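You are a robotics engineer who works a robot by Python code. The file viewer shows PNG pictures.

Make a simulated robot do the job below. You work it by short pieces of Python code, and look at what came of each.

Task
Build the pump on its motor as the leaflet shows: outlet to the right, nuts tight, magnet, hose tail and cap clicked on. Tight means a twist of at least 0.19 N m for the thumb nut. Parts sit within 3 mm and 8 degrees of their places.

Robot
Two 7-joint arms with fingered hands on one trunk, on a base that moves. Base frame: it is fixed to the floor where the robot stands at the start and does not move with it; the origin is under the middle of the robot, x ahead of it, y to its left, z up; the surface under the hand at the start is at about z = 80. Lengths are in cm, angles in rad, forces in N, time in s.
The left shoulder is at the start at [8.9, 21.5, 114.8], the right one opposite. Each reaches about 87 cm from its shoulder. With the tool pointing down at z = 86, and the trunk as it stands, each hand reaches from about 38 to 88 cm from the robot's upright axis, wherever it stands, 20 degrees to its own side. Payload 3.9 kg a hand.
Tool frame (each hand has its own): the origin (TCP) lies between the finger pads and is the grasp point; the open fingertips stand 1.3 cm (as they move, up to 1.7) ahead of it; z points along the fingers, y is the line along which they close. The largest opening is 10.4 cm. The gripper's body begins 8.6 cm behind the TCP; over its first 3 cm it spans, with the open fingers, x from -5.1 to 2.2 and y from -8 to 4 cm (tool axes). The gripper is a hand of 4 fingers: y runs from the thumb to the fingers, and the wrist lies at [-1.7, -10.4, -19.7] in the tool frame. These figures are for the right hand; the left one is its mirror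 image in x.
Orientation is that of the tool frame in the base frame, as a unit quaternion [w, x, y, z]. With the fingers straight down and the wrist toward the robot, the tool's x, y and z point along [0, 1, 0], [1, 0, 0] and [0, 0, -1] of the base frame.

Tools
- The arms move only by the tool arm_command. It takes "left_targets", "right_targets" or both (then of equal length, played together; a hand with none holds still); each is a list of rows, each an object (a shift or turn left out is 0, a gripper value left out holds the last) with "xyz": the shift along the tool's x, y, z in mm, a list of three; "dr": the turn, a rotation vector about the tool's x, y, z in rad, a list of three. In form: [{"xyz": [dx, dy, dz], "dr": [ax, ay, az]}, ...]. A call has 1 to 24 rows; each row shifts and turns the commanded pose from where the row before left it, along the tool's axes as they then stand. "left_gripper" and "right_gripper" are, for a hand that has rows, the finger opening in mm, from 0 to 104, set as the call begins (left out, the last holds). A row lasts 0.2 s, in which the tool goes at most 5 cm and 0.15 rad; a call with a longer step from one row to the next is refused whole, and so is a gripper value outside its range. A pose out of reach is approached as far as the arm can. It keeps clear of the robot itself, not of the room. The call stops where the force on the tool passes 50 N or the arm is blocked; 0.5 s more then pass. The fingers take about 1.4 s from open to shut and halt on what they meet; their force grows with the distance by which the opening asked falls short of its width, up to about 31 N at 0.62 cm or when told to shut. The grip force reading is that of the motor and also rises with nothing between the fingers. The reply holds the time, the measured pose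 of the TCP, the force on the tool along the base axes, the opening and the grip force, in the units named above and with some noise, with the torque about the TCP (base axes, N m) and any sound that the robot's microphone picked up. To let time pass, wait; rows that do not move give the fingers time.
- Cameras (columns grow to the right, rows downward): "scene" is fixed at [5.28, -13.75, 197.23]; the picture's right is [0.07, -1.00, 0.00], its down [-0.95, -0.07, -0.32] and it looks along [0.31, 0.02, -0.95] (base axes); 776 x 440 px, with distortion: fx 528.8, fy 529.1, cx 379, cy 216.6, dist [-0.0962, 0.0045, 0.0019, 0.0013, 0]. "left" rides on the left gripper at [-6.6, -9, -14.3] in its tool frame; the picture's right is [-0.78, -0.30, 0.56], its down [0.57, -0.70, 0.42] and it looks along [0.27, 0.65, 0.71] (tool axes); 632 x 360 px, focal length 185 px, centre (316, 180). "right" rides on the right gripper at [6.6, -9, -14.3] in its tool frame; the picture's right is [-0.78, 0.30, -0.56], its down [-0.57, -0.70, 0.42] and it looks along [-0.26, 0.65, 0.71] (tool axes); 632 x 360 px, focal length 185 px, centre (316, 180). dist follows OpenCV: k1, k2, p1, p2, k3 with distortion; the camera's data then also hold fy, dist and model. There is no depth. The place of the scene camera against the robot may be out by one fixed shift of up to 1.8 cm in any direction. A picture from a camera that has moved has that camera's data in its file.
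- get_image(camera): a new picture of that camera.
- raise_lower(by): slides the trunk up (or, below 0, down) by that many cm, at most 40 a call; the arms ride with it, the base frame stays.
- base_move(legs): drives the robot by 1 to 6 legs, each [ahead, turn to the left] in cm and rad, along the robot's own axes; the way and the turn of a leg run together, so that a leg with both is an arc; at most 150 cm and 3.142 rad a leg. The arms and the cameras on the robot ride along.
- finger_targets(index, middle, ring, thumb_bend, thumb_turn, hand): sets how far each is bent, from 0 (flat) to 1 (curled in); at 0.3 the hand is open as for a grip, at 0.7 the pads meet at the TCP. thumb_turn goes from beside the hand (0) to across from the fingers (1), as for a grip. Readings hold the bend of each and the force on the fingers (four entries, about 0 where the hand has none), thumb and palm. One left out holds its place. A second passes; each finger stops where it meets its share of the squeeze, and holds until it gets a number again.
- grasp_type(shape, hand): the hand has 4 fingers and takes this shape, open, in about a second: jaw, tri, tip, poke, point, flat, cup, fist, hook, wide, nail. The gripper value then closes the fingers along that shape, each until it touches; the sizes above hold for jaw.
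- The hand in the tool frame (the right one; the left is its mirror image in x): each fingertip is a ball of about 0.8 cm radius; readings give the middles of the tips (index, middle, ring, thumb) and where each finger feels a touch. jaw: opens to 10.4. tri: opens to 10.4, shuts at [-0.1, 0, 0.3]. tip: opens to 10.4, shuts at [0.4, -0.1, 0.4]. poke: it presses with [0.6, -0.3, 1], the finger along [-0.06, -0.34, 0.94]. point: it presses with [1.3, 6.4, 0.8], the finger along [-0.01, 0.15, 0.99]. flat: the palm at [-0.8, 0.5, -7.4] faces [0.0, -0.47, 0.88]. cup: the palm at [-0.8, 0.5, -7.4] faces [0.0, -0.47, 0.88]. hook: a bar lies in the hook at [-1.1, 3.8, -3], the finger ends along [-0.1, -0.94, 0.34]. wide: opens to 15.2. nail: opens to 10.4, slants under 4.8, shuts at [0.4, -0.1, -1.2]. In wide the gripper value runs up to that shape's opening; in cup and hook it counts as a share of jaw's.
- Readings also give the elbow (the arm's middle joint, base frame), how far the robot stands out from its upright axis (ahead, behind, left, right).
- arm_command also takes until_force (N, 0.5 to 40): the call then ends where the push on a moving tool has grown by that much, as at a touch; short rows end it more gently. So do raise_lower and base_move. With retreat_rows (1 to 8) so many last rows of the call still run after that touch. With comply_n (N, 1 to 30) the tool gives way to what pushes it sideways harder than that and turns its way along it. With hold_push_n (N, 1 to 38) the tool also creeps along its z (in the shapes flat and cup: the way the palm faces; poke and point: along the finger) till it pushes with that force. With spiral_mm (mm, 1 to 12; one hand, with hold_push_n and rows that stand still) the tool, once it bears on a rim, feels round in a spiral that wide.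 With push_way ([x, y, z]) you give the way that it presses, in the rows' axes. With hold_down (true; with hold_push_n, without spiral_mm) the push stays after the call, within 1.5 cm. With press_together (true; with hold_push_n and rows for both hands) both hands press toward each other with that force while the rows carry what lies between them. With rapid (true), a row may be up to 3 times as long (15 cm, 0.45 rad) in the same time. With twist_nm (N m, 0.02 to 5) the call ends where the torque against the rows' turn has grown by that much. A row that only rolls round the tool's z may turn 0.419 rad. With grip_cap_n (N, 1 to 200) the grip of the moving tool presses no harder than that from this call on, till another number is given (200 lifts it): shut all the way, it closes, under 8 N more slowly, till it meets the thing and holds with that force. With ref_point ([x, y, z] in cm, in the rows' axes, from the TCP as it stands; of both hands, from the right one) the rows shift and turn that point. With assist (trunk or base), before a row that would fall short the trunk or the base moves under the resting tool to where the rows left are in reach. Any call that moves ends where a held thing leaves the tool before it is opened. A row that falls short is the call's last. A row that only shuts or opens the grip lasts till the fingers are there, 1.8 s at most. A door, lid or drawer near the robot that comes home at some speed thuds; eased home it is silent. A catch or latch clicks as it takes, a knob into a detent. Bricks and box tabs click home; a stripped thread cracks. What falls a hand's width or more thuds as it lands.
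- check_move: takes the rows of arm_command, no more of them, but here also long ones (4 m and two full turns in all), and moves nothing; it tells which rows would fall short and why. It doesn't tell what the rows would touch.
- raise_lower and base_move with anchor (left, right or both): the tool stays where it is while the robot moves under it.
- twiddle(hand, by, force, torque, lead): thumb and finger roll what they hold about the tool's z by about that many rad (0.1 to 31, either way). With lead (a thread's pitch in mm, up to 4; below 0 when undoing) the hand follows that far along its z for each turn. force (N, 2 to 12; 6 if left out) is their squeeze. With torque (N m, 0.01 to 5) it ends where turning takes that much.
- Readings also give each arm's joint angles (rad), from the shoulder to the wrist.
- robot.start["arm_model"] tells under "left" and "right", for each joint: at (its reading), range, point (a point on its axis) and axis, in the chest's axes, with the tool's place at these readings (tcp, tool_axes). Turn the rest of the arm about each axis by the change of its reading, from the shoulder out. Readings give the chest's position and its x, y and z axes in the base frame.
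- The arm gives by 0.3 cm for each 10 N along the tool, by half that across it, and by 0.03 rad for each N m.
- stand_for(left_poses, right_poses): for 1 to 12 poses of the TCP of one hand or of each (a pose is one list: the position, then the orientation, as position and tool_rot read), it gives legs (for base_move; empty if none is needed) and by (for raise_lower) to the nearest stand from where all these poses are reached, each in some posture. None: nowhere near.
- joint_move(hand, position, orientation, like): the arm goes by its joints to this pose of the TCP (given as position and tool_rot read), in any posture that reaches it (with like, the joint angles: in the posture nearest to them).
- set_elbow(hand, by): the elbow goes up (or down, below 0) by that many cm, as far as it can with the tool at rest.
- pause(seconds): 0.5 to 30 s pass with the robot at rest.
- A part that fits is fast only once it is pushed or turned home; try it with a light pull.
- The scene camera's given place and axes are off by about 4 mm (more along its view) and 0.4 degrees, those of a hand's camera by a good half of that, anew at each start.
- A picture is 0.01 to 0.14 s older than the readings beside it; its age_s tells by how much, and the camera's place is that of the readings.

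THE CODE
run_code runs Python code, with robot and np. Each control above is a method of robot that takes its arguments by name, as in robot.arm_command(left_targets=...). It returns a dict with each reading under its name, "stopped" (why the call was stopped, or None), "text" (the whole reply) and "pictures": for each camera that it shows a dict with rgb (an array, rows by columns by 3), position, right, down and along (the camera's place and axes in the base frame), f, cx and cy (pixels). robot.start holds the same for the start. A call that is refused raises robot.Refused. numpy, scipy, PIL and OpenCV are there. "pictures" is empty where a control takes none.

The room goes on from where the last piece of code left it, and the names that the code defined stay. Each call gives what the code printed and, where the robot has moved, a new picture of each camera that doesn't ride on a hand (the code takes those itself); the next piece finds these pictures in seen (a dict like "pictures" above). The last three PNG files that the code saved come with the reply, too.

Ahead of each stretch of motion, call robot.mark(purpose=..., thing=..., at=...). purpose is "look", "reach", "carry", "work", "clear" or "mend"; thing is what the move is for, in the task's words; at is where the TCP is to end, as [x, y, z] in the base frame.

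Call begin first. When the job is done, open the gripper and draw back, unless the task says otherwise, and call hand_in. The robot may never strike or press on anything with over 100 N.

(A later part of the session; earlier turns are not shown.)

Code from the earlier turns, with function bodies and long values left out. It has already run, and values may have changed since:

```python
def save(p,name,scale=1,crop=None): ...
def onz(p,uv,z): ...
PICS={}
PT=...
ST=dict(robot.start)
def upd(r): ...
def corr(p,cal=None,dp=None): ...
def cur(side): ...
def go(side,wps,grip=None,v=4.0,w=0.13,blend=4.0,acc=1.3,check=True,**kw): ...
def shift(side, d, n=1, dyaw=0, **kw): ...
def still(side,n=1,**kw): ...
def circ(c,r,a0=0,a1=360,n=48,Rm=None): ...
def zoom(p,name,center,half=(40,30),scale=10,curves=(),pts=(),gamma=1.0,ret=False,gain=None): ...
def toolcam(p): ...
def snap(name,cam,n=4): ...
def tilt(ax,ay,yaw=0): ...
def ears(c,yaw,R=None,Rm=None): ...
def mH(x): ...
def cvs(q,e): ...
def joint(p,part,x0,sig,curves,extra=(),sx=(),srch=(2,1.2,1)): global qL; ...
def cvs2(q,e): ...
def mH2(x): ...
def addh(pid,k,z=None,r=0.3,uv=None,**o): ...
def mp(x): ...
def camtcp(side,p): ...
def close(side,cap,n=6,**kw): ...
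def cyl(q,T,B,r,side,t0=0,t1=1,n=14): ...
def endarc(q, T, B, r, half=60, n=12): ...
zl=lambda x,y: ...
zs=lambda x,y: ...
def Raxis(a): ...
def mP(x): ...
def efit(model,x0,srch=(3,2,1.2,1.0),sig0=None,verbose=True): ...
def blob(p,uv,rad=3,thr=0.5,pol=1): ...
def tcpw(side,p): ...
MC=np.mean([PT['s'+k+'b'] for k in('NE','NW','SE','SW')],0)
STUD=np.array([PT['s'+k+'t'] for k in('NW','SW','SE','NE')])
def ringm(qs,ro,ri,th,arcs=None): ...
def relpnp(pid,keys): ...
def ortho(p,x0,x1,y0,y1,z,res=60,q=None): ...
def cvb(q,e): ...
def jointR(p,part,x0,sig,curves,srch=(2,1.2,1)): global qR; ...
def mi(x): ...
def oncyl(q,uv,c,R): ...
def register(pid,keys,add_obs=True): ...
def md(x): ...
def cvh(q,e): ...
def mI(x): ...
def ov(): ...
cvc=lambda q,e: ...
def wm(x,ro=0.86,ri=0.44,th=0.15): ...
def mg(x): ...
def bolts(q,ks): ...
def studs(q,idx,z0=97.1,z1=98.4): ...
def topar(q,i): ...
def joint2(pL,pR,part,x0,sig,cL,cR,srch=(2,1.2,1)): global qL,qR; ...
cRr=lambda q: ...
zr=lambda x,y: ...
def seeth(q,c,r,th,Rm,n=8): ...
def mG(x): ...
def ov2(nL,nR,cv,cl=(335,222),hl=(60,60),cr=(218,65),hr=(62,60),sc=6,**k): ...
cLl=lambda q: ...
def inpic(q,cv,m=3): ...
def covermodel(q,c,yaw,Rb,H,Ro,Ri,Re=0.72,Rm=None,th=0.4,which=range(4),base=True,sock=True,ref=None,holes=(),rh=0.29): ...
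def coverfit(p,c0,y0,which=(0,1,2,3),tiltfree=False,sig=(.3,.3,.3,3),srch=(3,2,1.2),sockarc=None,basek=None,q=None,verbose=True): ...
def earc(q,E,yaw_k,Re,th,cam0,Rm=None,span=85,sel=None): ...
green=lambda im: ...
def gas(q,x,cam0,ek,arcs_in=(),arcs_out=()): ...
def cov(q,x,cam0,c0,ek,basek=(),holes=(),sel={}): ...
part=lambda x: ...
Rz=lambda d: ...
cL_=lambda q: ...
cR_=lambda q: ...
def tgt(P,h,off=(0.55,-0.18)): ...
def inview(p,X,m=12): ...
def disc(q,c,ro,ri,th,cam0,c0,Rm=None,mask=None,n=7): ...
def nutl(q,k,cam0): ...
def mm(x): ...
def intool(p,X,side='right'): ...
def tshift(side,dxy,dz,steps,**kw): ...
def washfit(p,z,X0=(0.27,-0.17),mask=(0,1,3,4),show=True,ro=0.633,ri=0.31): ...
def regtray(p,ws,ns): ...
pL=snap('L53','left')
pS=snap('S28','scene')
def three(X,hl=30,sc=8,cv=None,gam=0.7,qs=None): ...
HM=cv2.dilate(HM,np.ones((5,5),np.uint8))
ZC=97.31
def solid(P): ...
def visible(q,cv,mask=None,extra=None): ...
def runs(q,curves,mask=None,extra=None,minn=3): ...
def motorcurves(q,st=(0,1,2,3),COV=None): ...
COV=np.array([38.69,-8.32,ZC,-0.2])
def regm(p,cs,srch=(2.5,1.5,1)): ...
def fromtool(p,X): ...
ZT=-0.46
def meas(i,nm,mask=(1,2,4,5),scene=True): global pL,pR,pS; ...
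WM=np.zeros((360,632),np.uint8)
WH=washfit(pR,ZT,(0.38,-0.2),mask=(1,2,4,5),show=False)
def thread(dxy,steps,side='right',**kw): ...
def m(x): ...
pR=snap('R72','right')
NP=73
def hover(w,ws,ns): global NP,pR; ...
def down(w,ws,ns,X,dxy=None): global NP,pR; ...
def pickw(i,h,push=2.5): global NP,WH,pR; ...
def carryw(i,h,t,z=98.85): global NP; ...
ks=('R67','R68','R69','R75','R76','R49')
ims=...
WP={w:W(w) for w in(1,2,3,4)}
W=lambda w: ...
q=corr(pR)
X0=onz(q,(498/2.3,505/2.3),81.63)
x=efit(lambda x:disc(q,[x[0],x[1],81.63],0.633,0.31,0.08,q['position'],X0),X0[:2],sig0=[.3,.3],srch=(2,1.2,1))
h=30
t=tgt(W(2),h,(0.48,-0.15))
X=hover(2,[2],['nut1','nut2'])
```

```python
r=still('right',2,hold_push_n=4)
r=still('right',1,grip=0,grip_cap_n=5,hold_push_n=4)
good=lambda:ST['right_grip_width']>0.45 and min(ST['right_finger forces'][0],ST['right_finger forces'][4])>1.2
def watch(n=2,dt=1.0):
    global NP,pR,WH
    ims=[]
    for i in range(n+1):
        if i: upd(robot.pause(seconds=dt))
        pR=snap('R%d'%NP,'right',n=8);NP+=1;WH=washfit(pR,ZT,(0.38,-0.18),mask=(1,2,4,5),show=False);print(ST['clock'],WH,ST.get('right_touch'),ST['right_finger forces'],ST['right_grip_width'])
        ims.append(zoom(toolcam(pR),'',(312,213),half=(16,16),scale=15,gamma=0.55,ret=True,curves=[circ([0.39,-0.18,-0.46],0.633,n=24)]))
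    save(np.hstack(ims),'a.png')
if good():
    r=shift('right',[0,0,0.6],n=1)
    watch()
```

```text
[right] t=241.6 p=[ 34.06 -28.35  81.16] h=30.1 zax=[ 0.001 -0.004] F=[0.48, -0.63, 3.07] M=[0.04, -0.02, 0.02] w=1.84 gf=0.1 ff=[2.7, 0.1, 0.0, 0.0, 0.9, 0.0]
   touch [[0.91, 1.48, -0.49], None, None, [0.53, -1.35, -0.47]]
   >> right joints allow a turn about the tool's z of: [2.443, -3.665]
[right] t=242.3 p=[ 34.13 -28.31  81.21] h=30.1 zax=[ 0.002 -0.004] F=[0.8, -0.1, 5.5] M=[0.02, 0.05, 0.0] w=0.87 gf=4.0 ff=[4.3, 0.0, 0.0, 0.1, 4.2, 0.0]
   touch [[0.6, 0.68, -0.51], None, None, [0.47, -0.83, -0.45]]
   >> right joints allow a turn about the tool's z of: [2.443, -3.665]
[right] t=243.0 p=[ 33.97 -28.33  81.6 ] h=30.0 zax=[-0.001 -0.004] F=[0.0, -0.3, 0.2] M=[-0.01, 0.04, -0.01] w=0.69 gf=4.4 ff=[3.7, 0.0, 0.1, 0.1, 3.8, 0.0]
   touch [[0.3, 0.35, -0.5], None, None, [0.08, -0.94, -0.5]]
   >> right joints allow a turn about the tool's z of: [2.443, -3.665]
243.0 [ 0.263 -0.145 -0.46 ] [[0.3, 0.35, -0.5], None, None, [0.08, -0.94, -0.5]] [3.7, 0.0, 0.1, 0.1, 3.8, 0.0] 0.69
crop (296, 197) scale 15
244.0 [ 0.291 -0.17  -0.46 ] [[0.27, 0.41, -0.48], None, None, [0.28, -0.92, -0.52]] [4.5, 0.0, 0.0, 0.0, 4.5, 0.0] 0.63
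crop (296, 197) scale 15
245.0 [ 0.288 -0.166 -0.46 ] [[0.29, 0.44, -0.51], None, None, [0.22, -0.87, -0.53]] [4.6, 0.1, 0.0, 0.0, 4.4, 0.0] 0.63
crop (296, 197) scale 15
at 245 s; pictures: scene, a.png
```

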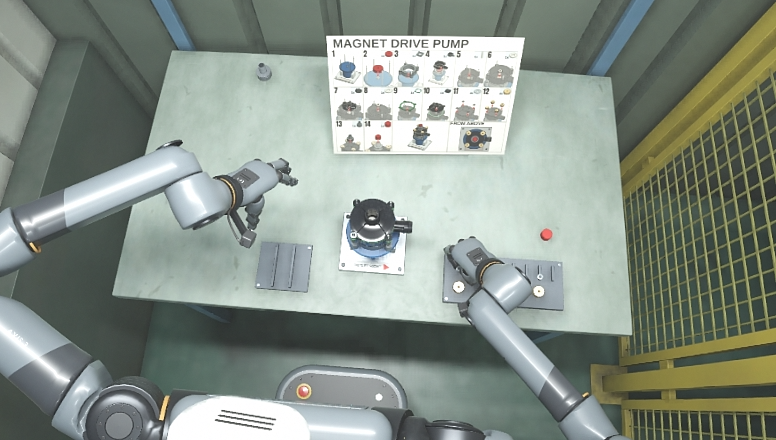

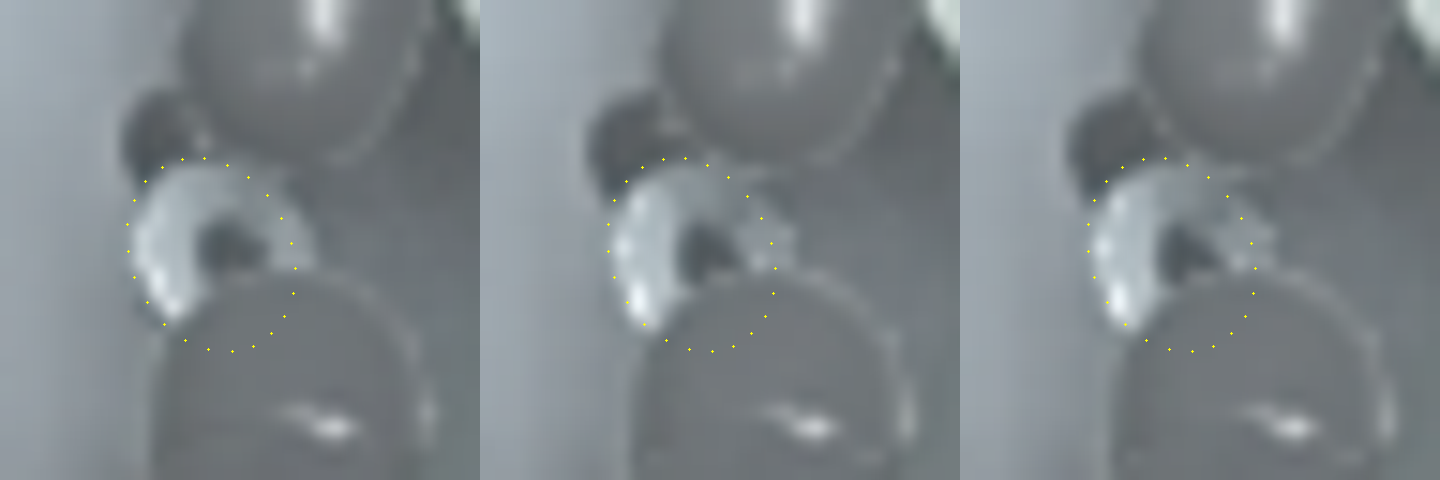

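```python
A=PICS['R%d'%(NP-1)]['rgb'].astype(float)
upd(robot.pause(seconds=2))
pR=snap('R%d'%NP,'right',n=8);NP+=1
B=pR['rgb'].astype(float);print(ST['right_touch'],ST['right_finger forces'],np.abs(A-B)[205:221,303:319].mean())
def flipq(p):
    qt=toolcam(p);F=np.diag([1,-1,-1.]);q=dict(qt);q['position']=F@qt['position']
    for k in('right','down','along'):q[k]=F@qt[k]
    return q
def washtilt(p,X0,show=True,name='a.png',mask=(1,2,4,5),t0=0):
    q=flipq(p);c0=np.array([X0[0],-X0[1],-X0[2]])
    def m(x):
        Rm=tilt(x[3],x[2]);c=np.array([x[0],x[1],c0[2]])
        return disc(q,c,0.633,0.31,0.1,q['position'],c0,Rm,mask=mask)+[(q,circ(c+Rm[:,2]*0.05,0.633,190,215,4,Rm),{})]
    x=efit(m,[c0[0],c0[1],t0,0],sig0=[.1,.1,.3,.05],srch=(1.5,1.2,1),verbose=False)
    if show: zoom(q,name,(312,213),half=(16,16),scale=25,gamma=0.55,curves=[c_[1] for c_ in m(x)])
    return np.array([x[0],-x[1],X0[2]]),x[2:]
print(washtilt(PICS['R68'],[0.39,-0.18,ZT],show=False),washtilt(PICS['R75'],[0.34,-0.18,ZT],show=False),washtilt(PICS['R71'],[0.39,-0.18,ZT],show=False,t0=0.2),washtilt(pR,WH,t0=0.1))
```

```text
[[0.34, 0.35, -0.51], None, None, [0.3, -0.92, -0.59]] [4.5, 0.0, 0.0, 0.0, 4.5, 0.1] 1.1783854166666667
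a.png crop (296, 197) scale 25
(array([ 0.366, -0.188, -0.46 ]), array([0.025, 0.006])) (array([ 0.341, -0.208, -0.46 ]), array([0.001, 0.027])) (array([ 0.421, -0.191, -0.46 ]), array([ 0.248, -0.004])) (array([ 0.275, -0.172, -0.46 ]), array([0.068, 0.002]))
at 247 s; pictures: scene, a.png
```

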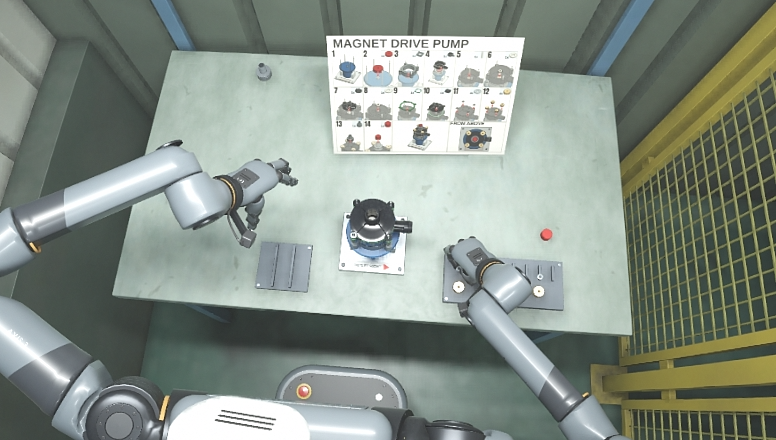

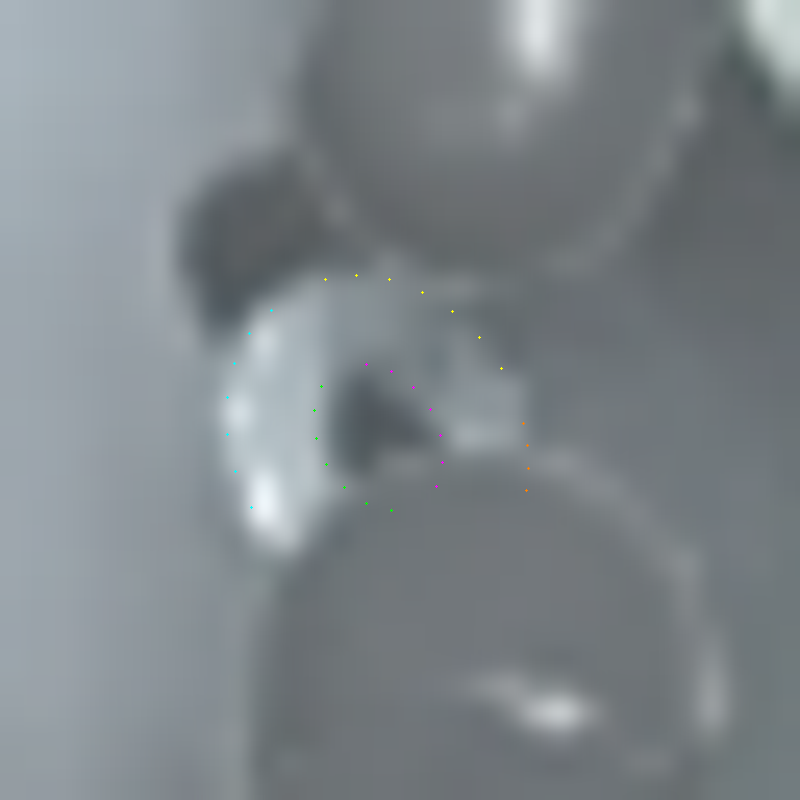

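```python
h=90;t=tgt(STUD[0],h,(0.33,-0.27))
robot.mark(purpose='carry',thing='steel washer',at=[*t,97.7])
r=go('right',[(34.5,-28,91,33),(42.4,-19.5,103,60),(*t,103.2,h),(*t,98.85,h)],v=2.6,w=0.09,acc=0.6,blend=5)
X=meas(0,NP);NP+=1
print(washtilt(pR,WH,name='b.png',t0=0.1))
```

```text
[right] t=251.6 p=[42.52 -4.61 98.87] h=89.9 zax=[0.006 0.004] F=[0.0, 0.4, 0.0] M=[0.02, 0.03, 0.0] w=0.63 gf=5.0 ff=[4.3, 0.0, 0.0, 0.1, 4.4, 0.0]
   touch [[0.21, 0.41, -0.51], None, None, [0.11, -0.72, -0.48]]
   >> right joints allow a turn about the tool's z of: [3.142, -2.793]
dp [-0.05 -0.11  0.04] tool [ 0.292 -0.172 -0.46 ] washer [42.281 -4.853 99.345] off [0.152 0.014 0.594]
crop (291, 194) scale 12
crop (365, 96) scale 12
crop (346, 190) scale 24
b.png crop (296, 197) scale 25
(array([ 0.291, -0.169, -0.46 ]), array([-0.034,  0.018]))
at 252 s; pictures: scene, a.png, b.png
```

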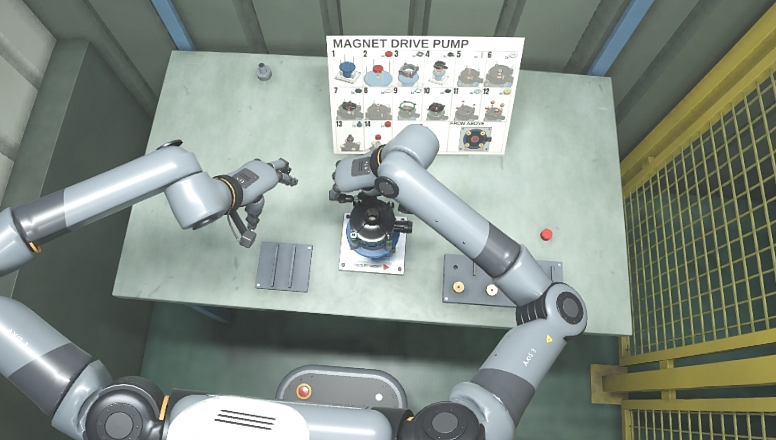

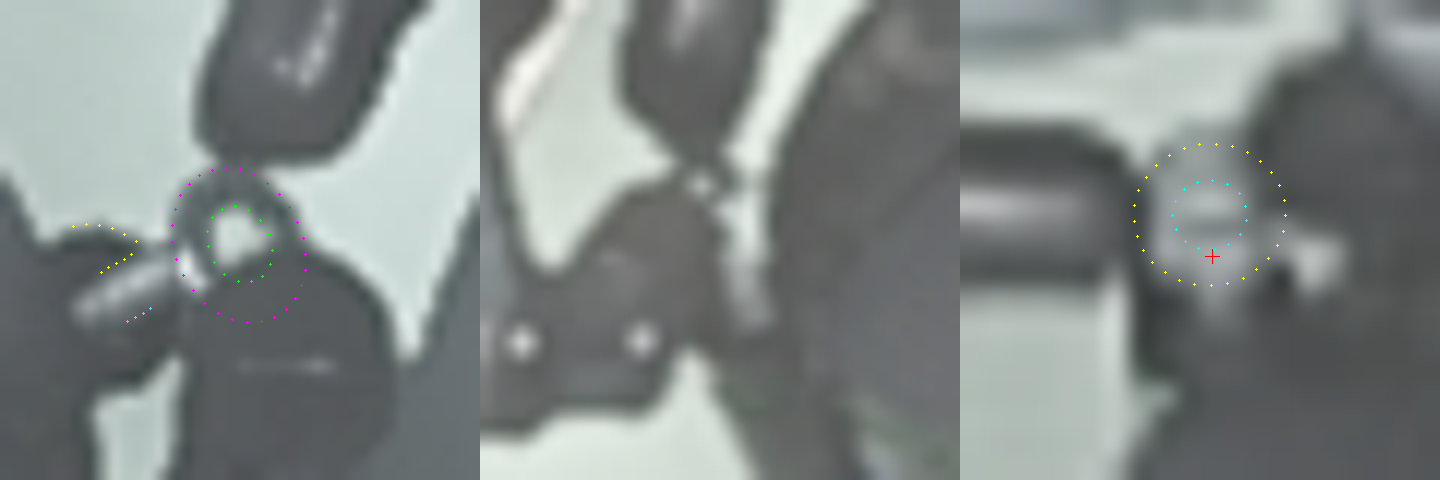

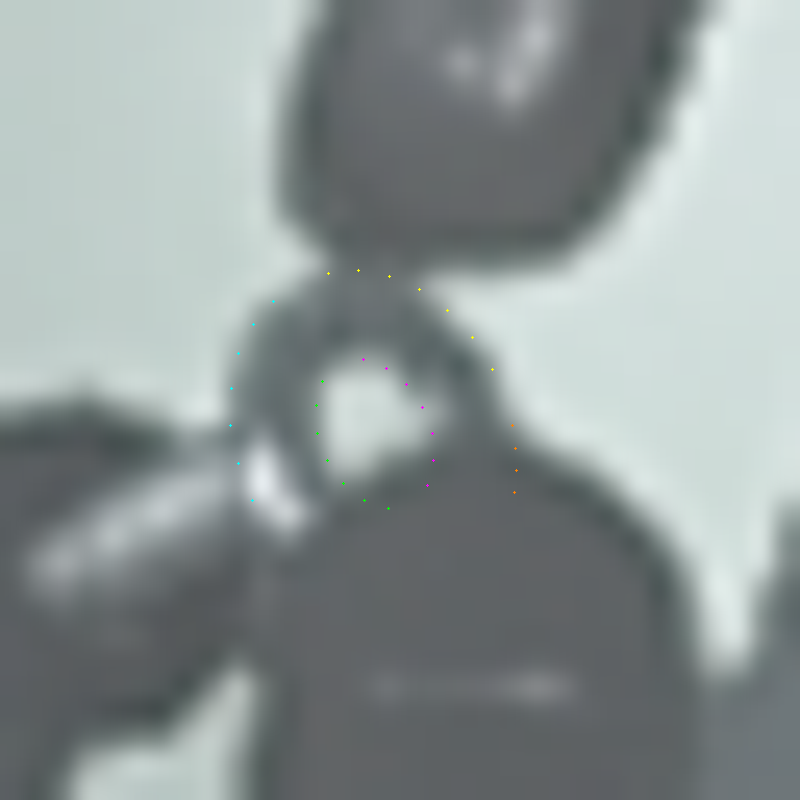

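```python
p=PICS['SS76'];q0=corr(p);cam0=q0['position'];E=ears(COV[:3],COV[3])
cs=[(circ(E[k],0.745,45+90*k-80,45+90*k+80,12),{'thr':10}) for k in(0,3)]+[(circ([*COV[:2],ZC-0.1],4.55,-25,25,10),{}),(circ([*COV[:2],ZC-0.1],4.55,70,110,8),{})]+[(circ([*COV[:2],ZC+3.37],1.1,0,345,16),{'thr':1.5})]+studs(q0,[0,1,2,3],97.5,98.4)
def mm(x):
    q=corr(p,None,np.r_[x,0,0,0,0]);q['_c']=1;return [(q,c_,o) for c_,o in cs]
x=efit(mm,[0,0],sig0=[.2,.2],srch=(1.5,1));SDP=np.r_[x,0,0,0,0];cv=mm(x)
pS['dp']=SDP;qS=corr(pS);qS['_c']=1
ring=[circ(X,0.633,n=30),circ(X,0.31,n=16)]
save(np.hstack([zoom(cv[0][0],'',[*MC[:2],98],half=(30,30),scale=12,gamma=0.6,ret=True,curves=[c_[1] for c_ in cv]),zoom(qS,'',STUD[0],half=(8,8),scale=45,gamma=1,ret=True,curves=ring+[cs[0][0]],pts=[STUD[0]])]),'a.png')
```

```text
fit [0.032 0.117] sd [0.015 0.02 ] med px 0.22 n [12, 12, 10, 7, 11, 8, 8, 8, 7, 8, 8, 8, 8]
crop (342, 188) scale 12
crop (348, 192) scale 45
at 252 s; pictures: a.png
```

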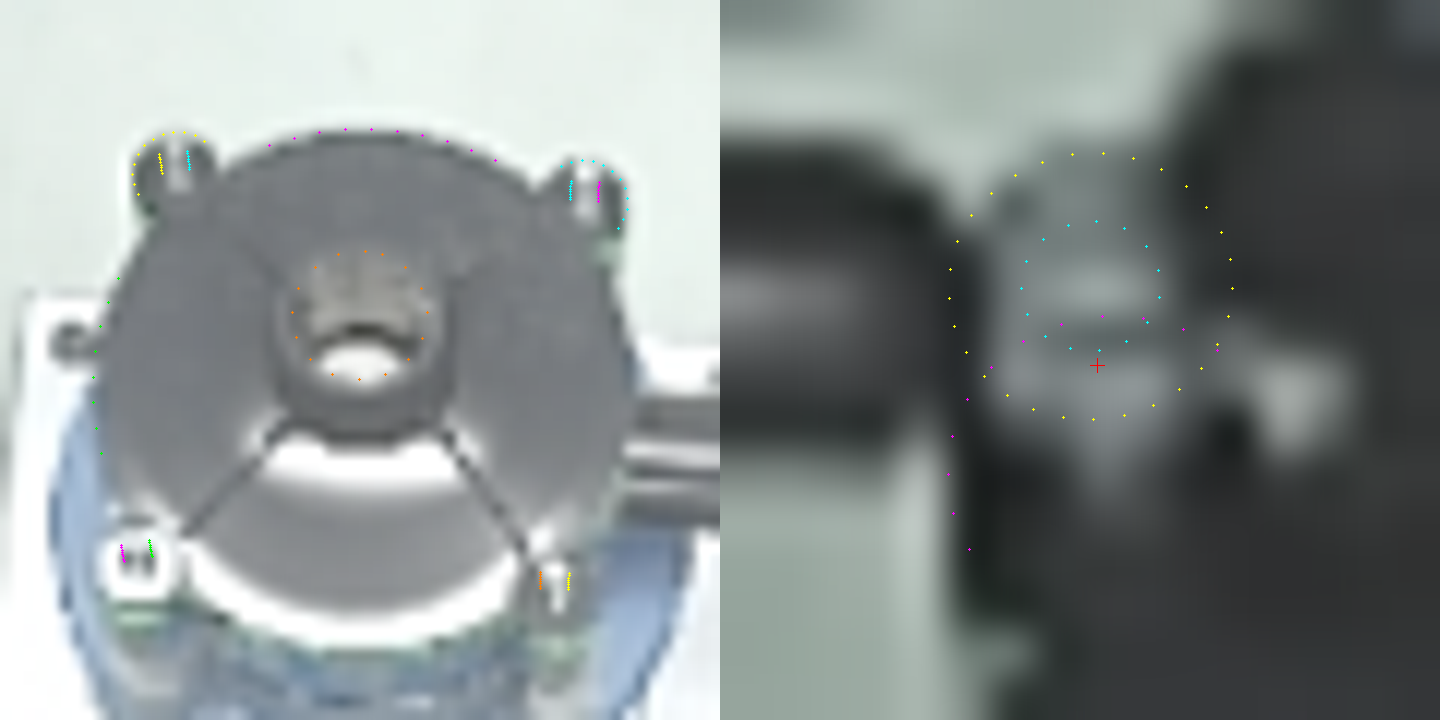

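```python
def meas(i,nm,mask=(1,2,4,5),st=(0,1,2,3)):
    global pR,pL,pS
    pR=snap('R%d'%nm,'right',n=6);pL=snap('LL%d'%nm,'left');pS=snap('SS%d'%nm,'scene',n=8);pS['dp']=SDP
    q0=corr(pR);cs=runs(q0,motorcurves(q0,st=st,COV=COV),HM|WM)
    cvR=regm(pR,cs);w_=washfit(pR,ZT,WH[:2],mask=mask,show=False);X=fromtool(pR,w_)
    print('dp',pR['dp'][:3].round(2),'tool',w_,'washer',X,'off',X-STUD[i])
    q=cvR[0][0];ring=[circ(X,0.633,n=30),circ(X,0.31,n=16)]
    im=[zoom(q,'',X,half=(20,20),scale=12,gamma=0.6,ret=True,curves=[c_[1] for c_ in cvR]+ring),zoom(pL,'',STUD[i],half=(20,20),scale=12,gamma=0.6,ret=True),zoom(pS,'',STUD[i],half=(8,8),scale=30,gamma=0.9,ret=True,curves=ring,pts=[STUD[i]])]
    save(np.hstack(im),'a.png');return X
r=shift('right',[-0.14,-0.01,-0.38],n=2)
X=meas(0,NP);NP+=1
```

```text
[right] t=252.2 p=[42.43 -4.66 98.53] h=89.8 zax=[0.007 0.004] F=[0.2, 0.3, -0.4] M=[0.0, 0.03, 0.01] w=0.63 gf=5.2 ff=[4.4, 0.0, 0.1, 0.0, 4.5, 0.0]
   touch [[0.33, 0.36, -0.54], None, None, [0.08, -0.82, -0.47]]
   >> right joints allow a turn about the tool's z of: [2.967, -2.793]
dp [-0.04 -0.07 -0.03] tool [ 0.278 -0.195 -0.46 ] washer [42.172 -4.874 98.944] off [ 0.043 -0.008  0.193]
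crop (291, 194) scale 12
crop (365, 96) scale 12
crop (348, 192) scale 30
at 252 s; pictures: scene, a.png
```

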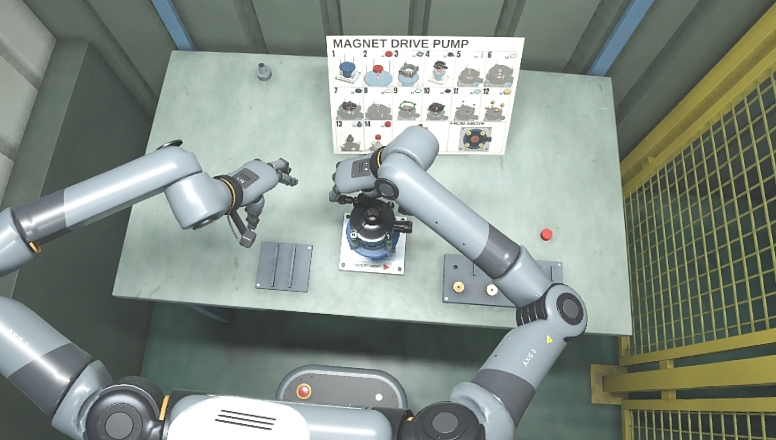

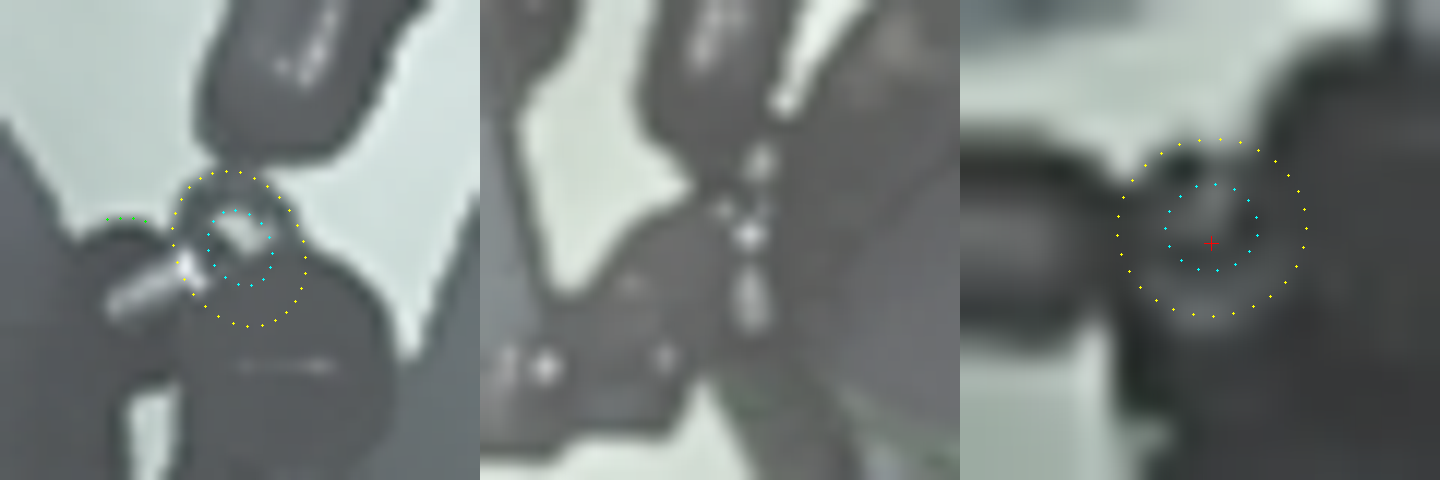

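```python
r=thread((0.0,0.0),[0.12,0.25,0.4,0.6,0.85],until_force=1.5)
X=meas(0,NP);NP+=1
```

```text
[right] t=253.6 p=[42.42 -4.63 97.65] h=89.9 zax=[-0.004  0.005] F=[-0.6, 0.0, 0.8] M=[-0.01, 0.0, -0.01] w=0.63 gf=4.3 ff=[4.4, 0.0, 0.0, 0.0, 4.4, 0.0]
   touch [[0.25, 0.44, -0.5], None, None, [0.12, -0.8, -0.57]]
   >> right joints allow a turn about the tool's z of: [2.094, -2.793]
down 0.8767208229448755
dp [ 0.04 -0.11  0.02] tool [ 0.292 -0.127 -0.46 ] washer [42.145 -4.794 98.109] off [ 0.016  0.072 -0.643]
crop (291, 193) scale 12
crop (365, 96) scale 12
crop (348, 192) scale 30
at 254 s; pictures: scene, a.png
```

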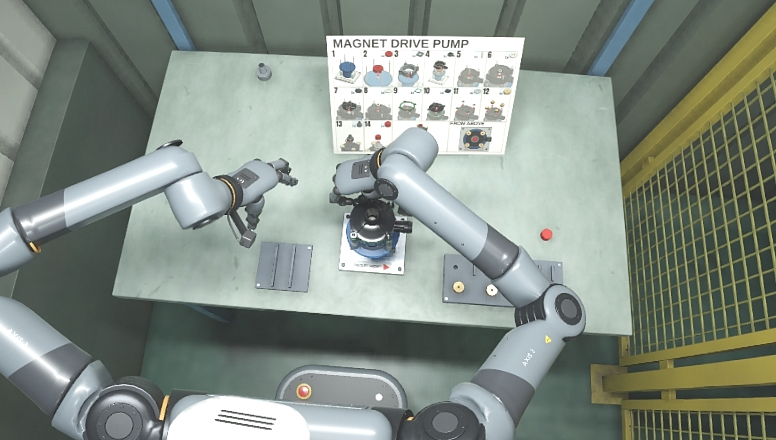

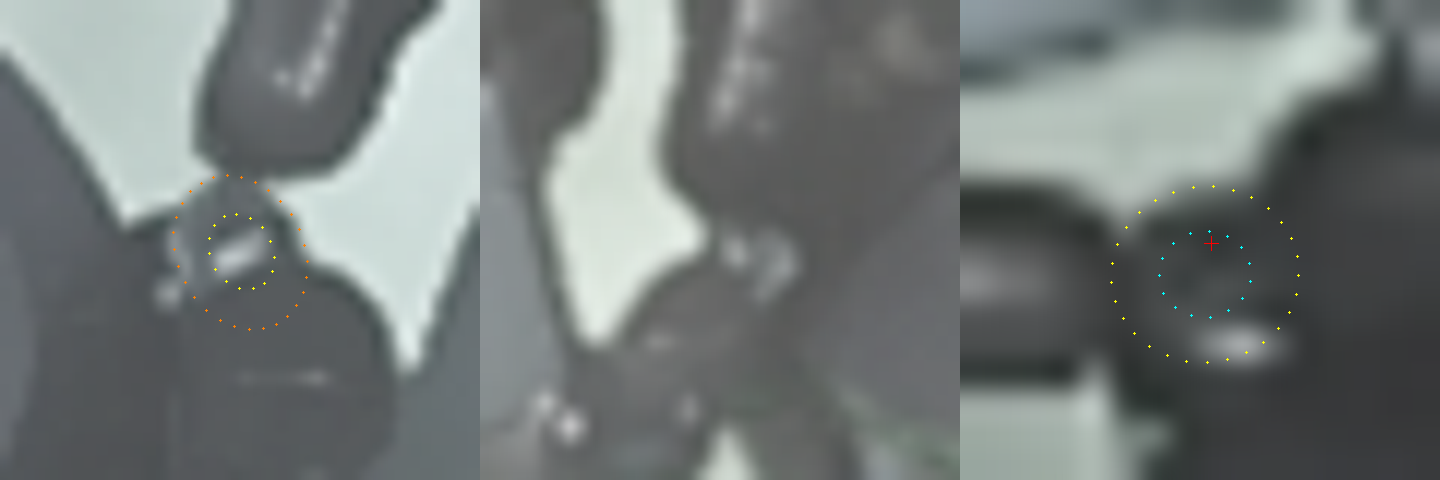

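```python
robot.mark(purpose='clear',thing='steel washer',at=[42.4,-4.6,103])
r=still('right',1,grip=17)
pR=snap('R%d'%NP,'right');NP+=1;zoom(pR,'b.png',(305,218),half=(25,25),scale=10,gamma=0.6)
h=88;t=tgt(W(1),h,(0.42,-0.15));p0=cur('right')[0]
robot.mark(purpose='reach',thing='steel washer',at=[*t,82.05])
r=go('right',[(p0[0],p0[1],103.5,90),(39,-24,103.5,89),(*t,89,h),(*t,83.3,h)],blend=5)
X=hover(1,[1],['nut1','nut2','nut3'])
save(pR,'c.png',2.3)
```

```text
[right] t=254.9 p=[42.42 -4.63 97.66] h=89.9 zax=[-0.004  0.005] F=[-0.15, -0.14, 0.19] M=[0.02, -0.02, -0.01] w=1.74 gf=0.1 ff=[0.1, 0.0, 0.1, 0.1, 0.1, 0.0]
   >> right joints allow a turn about the tool's z of: [2.094, -2.793]
b.png crop (280, 193) scale 10
[right] t=258.3 p=[ 34.43 -40.29  83.36] h=88.2 zax=[0.004 0.   ] F=[0.4, -0.4, -0.7] M=[0.01, 0.02, -0.01] w=1.76 gf=0.1 ff=[0.0, 0.0, 0.1, 0.0, 0.0, 0.0]
   >> right joints allow a turn about the tool's z of: [0.873, -2.094]
in tool [ 0.423 -0.008  0.883] [[0.89, 1.57, -1.09], [-1.14, -0.42, -4.62], [-2.96, -0.74, -5.31], [0.02, -1.79, -1.33]]
a.png crop (240, 177) scale 10
at 258 s; pictures: scene, b.png, a.png, c.png
```

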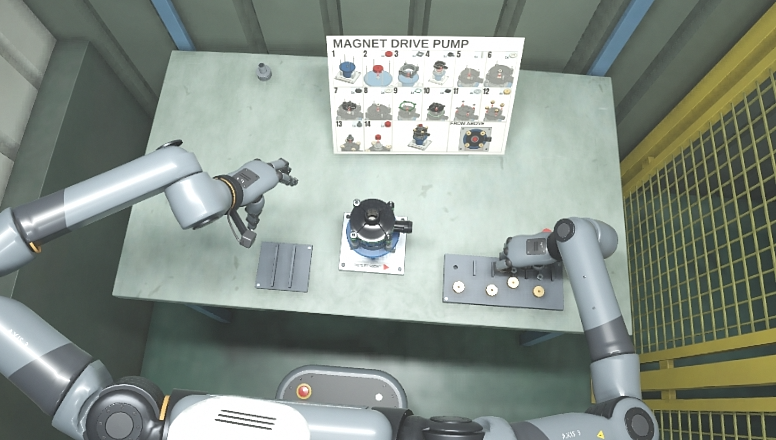

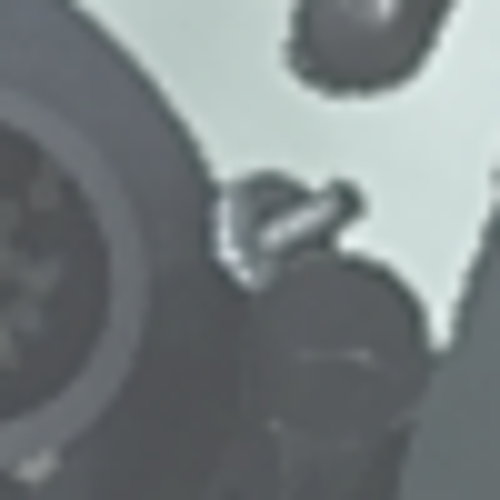

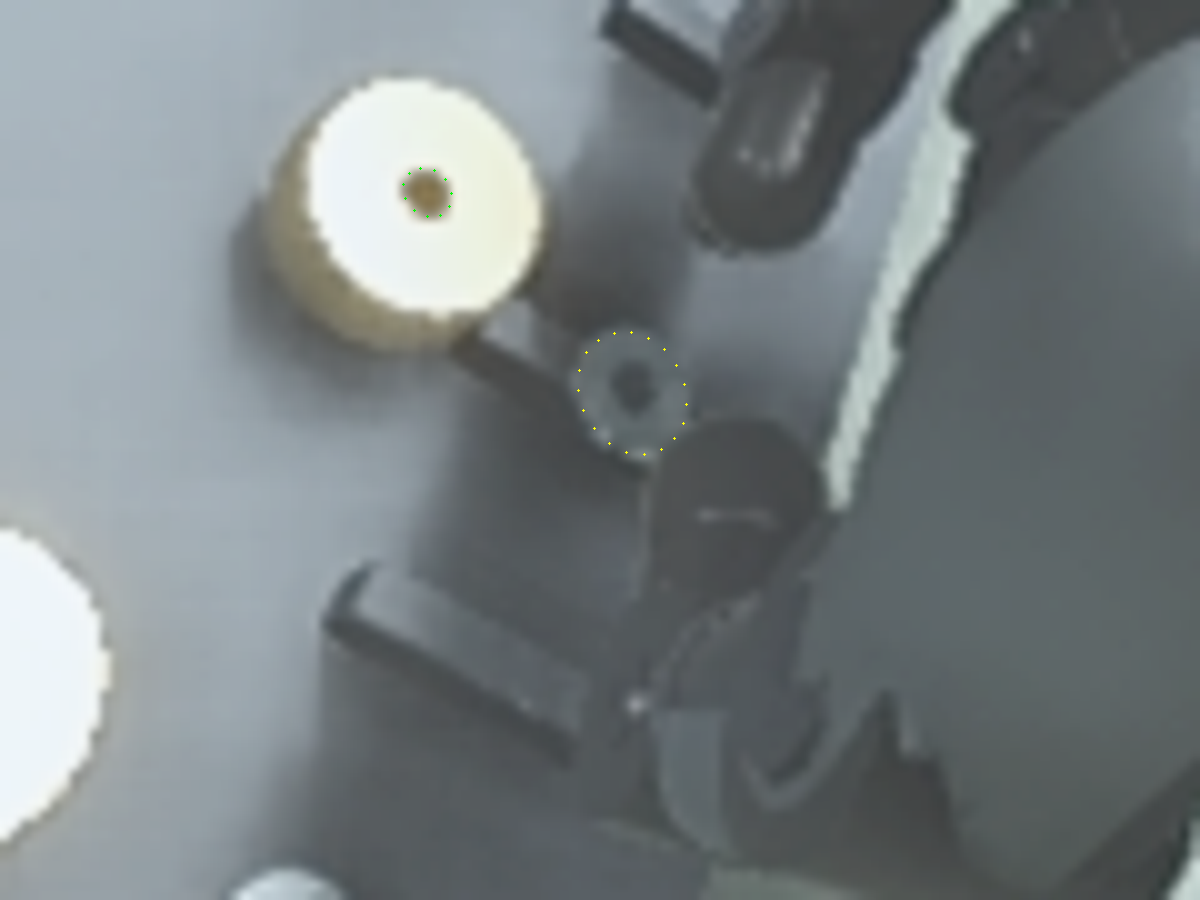

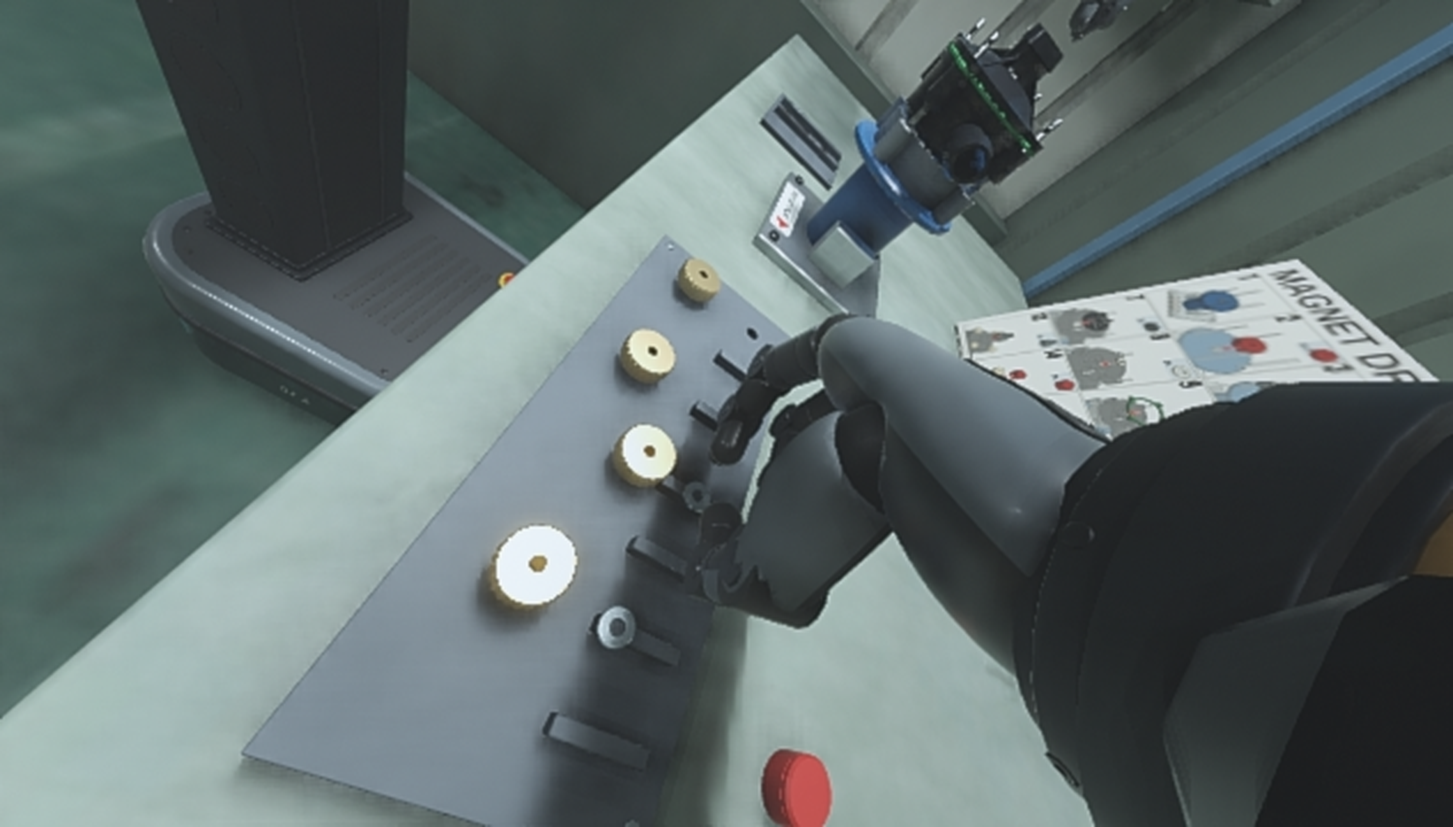

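```python
cur_id='R%d'%(NP-1);print(cur_id)
tk=['R64','R65','R73','R74','R76','R77','R78',cur_id]
NUT=['nut1','nut2','nut3','nut4']
def traycurves(q0,ws,nutP,wP,Rn):
    # returns builder(q,nutP,wP,Rn)
    cam0=np.array(q0['position']);spec=[]
    for j,k in enumerate(NUT):
        P=nutP[j];v=P-cam0;a_=np.degrees(np.arctan2(v[1],v[0]))
        for r_,t in((0.25,np.arange(0,360,30.)),(None,a_+np.arange(-70,71,10.))):
            cvv=P+np.c_[np.cos(np.radians(t)),np.sin(np.radians(t)),0*t]*(r_ or Rn);ok=visible(q0,cvv,HM)
            idx=np.where(ok)[0]
            for g in np.split(idx,np.where(np.diff(idx)>1)[0]+1):
                if len(g)>=4: spec.append(('n',j,r_,t[g]))
    for w in ws:
        if visible(q0,circ(wP[w],0.7,n=12),HM).all(): spec.append(('w',w,None,None))
    def build(q,nutP,wP,Rn):
        out=[]
        for kind,j,r_,t in spec:
            if kind=='n': out.append((q,nutP[j]+np.c_[np.cos(np.radians(t)),np.sin(np.radians(t)),0*t]*(r_ or Rn),{}))
            else: out+=disc(q,wP[j],0.633,0.31,0.07,cam0,WP[j])
        return out
    return build
nutP0=[PT[k].copy() for k in NUT];B={k:traycurves(corr(PICS[k]),[1,3],nutP0,WP,1.3) for k in tk}
def unpack(x):
    nutP=[np.array([x[2*j],x[2*j+1],x[8]]) for j in range(4)];wP={1:np.array([x[9],x[10],82.49]),3:np.array([x[11],x[12],82.49])};return nutP,wP,x[13]
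def mm(x):
    out=[]
    for i,k in enumerate(tk):
        q=corr(PICS[k],None,x[14+6*i:20+6*i]);q['_c']=1;q['k']=k;out+=B[k](q,*unpack(x))
    return out
x0=np.r_[np.concatenate([p_[:2] for p_ in nutP0]),83.14,WP[1][:2],WP[3][:2],1.3,np.concatenate([PICS[k].get('dp',np.zeros(6)) for k in tk])]
x=efit(mm,x0,sig0=[.05]*8+[.1]+[.03]*4+[.05]+([.1]*3+[.002]*3)*len(tk),srch=(2,1.2),verbose=False);print(x[:14])
nutP,wP,RN=unpack(x)
for j,k in enumerate(NUT): PT[k]=nutP[j]
WP.update(wP)
for i,k in enumerate(tk): PICS[k]['dp']=x[14+6*i:20+6*i]
for k,z in(('R65',82.49),('R74',82.49),('R78',81.63),(cur_id,82.49)):
    p=PICS[k];c=fromtool(p,[0.3,-0.2,-0.45]);print(k,c,'plane z in tool',-0.45+(c[2]-z),'tcp',p['tcp'],c[2]-p['tcp'][2])
print(intool(pR,W(1)))
```

```text
R87
[ 29.291 -27.894  29.079 -35.26   31.122 -39.989  29.493 -45.7    83.087  34.074 -40.263  32.975 -46.247   1.189]
R65 [ 34.087 -49.3    82.472] plane z in tool -0.4679024860774746 tcp [ 34.18  -49.734  82.066] 0.4058850193098209
R74 [ 34.117 -43.269  82.483] plane z in tool -0.45710564863136655 tcp [ 34.186 -43.884  82.12 ] 0.36331912325292137
R78 [ 33.719 -27.986  81.629] plane z in tool -0.4514983285308148 tcp [ 33.993 -28.403  81.08 ] 0.5483247574663039
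R87 [ 34.183 -40.478  83.795] plane z in tool 0.8554016765558317 tcp [ 34.434 -40.287  83.36 ] 0.43508755371937013
[0.418 0.009 0.855]
at 258 s; pictures: none, as the robot has not moved
```

```python
def regtray2(p,ws):
    nutP=[PT[k] for k in NUT];b=traycurves(corr(p),ws,nutP,WP,RN) if len(NUT) else None
    def mm(x):
        q=corr(p,None,x);q['_c']=1;return b(q,nutP,WP,RN)
    p['dp']=efit(mm,p.get('dp',np.zeros(6)),sig0=[.1]*3+[.002]*3,srch=(2.5,1.5,1),verbose=False);return mm(p['dp'])
def look(w,ws):
    global pR,NP
    pR=snap('R%d'%NP,'right',n=6);NP+=1;cv=regtray2(pR,ws);X=intool(pR,W(w));w_=washfit(pR,X[2],X[:2],mask=(1,2,4,5));print('in tool',X,w_);return w_
r=tshift('right',(0.13,0.16),0,[0.5,0.95,1.2,1.35],until_force=1.5)
X=look(1,[1,3])
```

```text
[right] t=259.5 p=[ 34.34 -40.1   81.99] h=88.1 zax=[ 0.003 -0.   ] F=[-0.7, -0.2, -0.3] M=[-0.03, -0.01, 0.0] w=1.76 gf=0.0 ff=[0.0, 0.2, 0.0, 0.1, 0.0, 0.0]
   >> right joints allow a turn about the tool's z of: [0.873, -2.094]
a.png crop (282, 190) scale 16
in tool [ 0.289 -0.166 -0.48 ] [ 0.343 -0.143 -0.48 ]
at 259 s; pictures: scene, a.png
```

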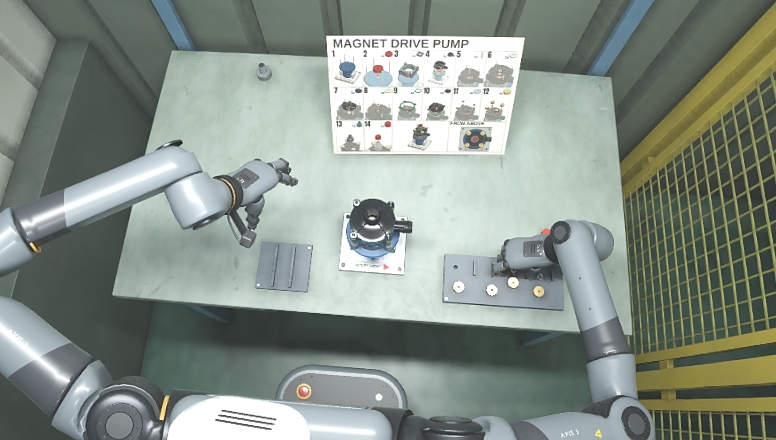

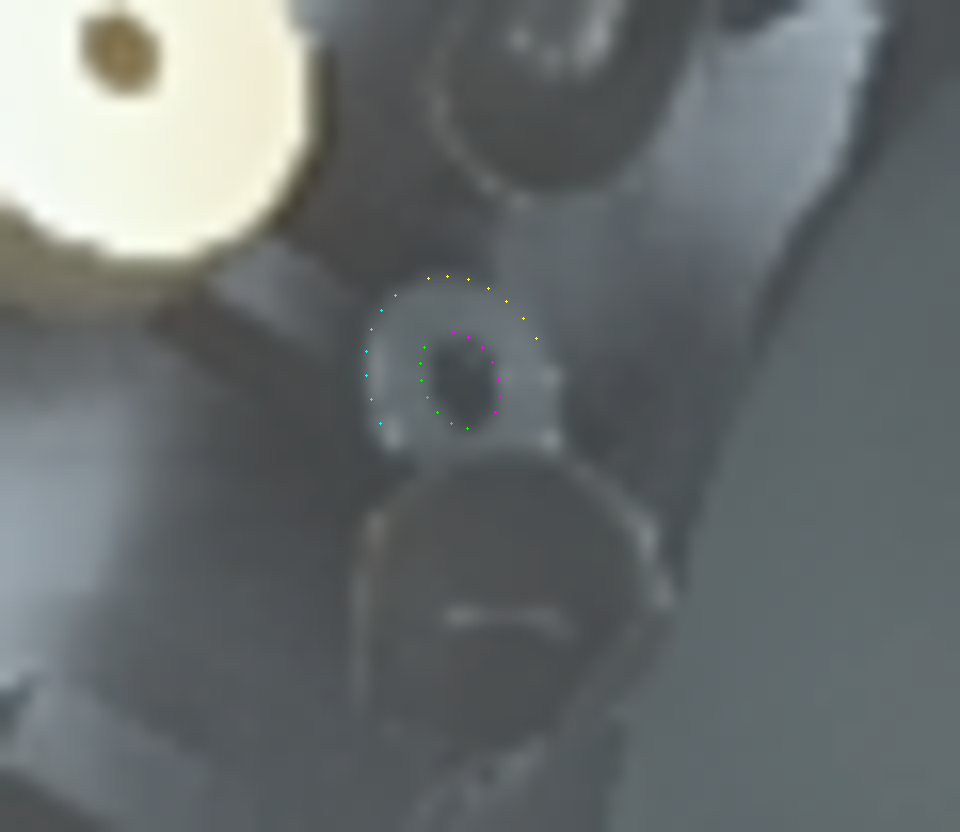

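```python
r=tshift('right',(0.03,0),0,[0.03],grip=0,grip_cap_n=5)
if not good() and ST['right_grip_width']>0.5: r=still('right',3)
if good():
    r=shift('right',[0,0,0.6],n=1)
    watch(2,1.5)
else:
    pR=snap('R%d'%NP,'right');NP+=1;zoom(pR,'a.png',(312,216),half=(40,40),scale=10,gamma=0.6)
```

```text
[right] t=261.1 p=[ 34.37 -40.11  82.08] h=88.1 zax=[ 0.005 -0.002] F=[0.0, 2.2, 1.1] M=[0.02, 0.0, -0.02] w=0.03 gf=5.3 ff=[3.2, 0.1, 0.1, 0.0, 0.0, 0.0]
   touch [[1.22, 0.04, -0.4], None, None, None]
   >> right joints allow a turn about the tool's z of: [0.873, -2.094]
a.png crop (272, 176) scale 10
at 261 s; pictures: scene, a.png
```

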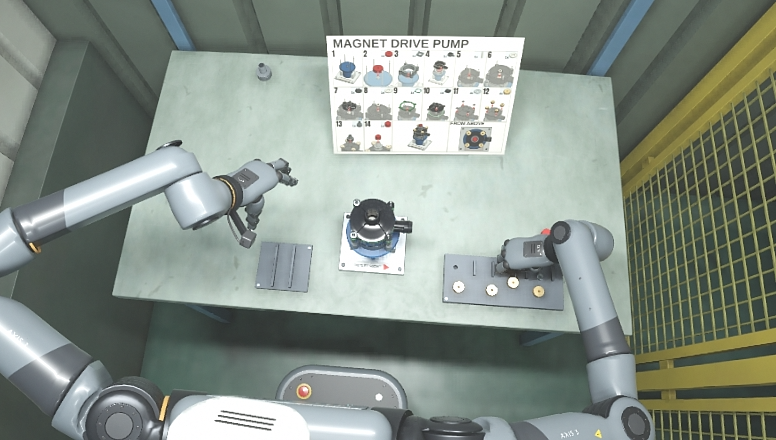

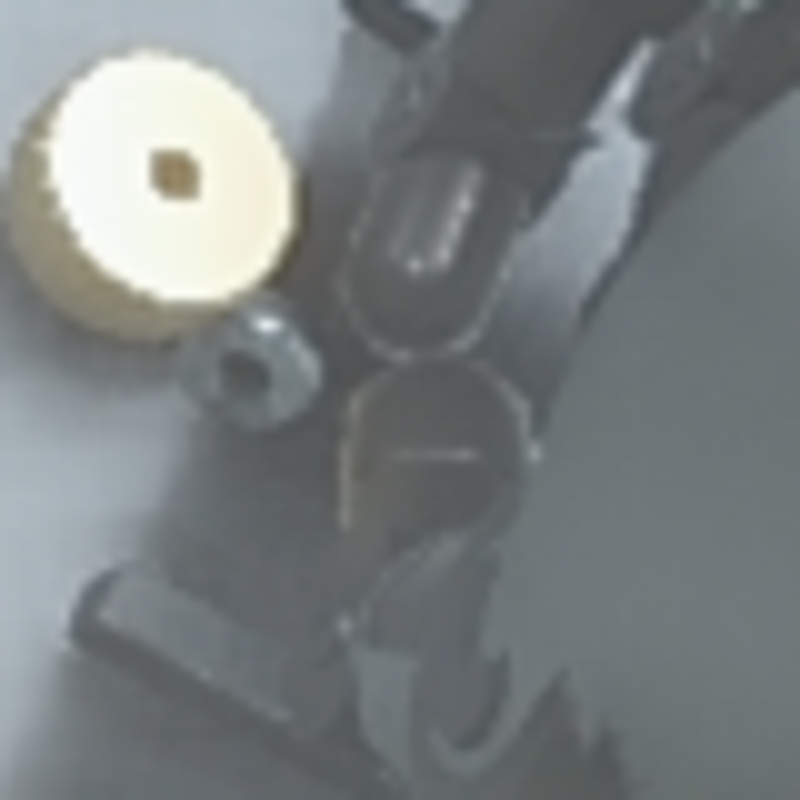

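```python
cv=regtray2(pR,[3]);pS=snap('S30','scene',n=10);pL=snap('L60','left',n=6)
q=corr(pR);X0=onz(q,(296.5,212.8),82.1);print(X0)
save(np.hstack([zoom(pR,'',(296,212),half=(16,16),scale=15,gamma=0.6,ret=True,gain=(10,160)),zoom(pS,'',X0,half=(12,12),scale=20,gamma=0.7,ret=True,pts=[X0]),zoom(pL,'',X0,half=(20,20),scale=12,gamma=0.7,ret=True,pts=[X0])]),'a.png')
```

```text
[ 32.84  -40.733  82.1  ]
crop (280, 196) scale 15
crop (503, 264) scale 20
crop (534, 1) scale 12
at 261 s; pictures: a.png
```

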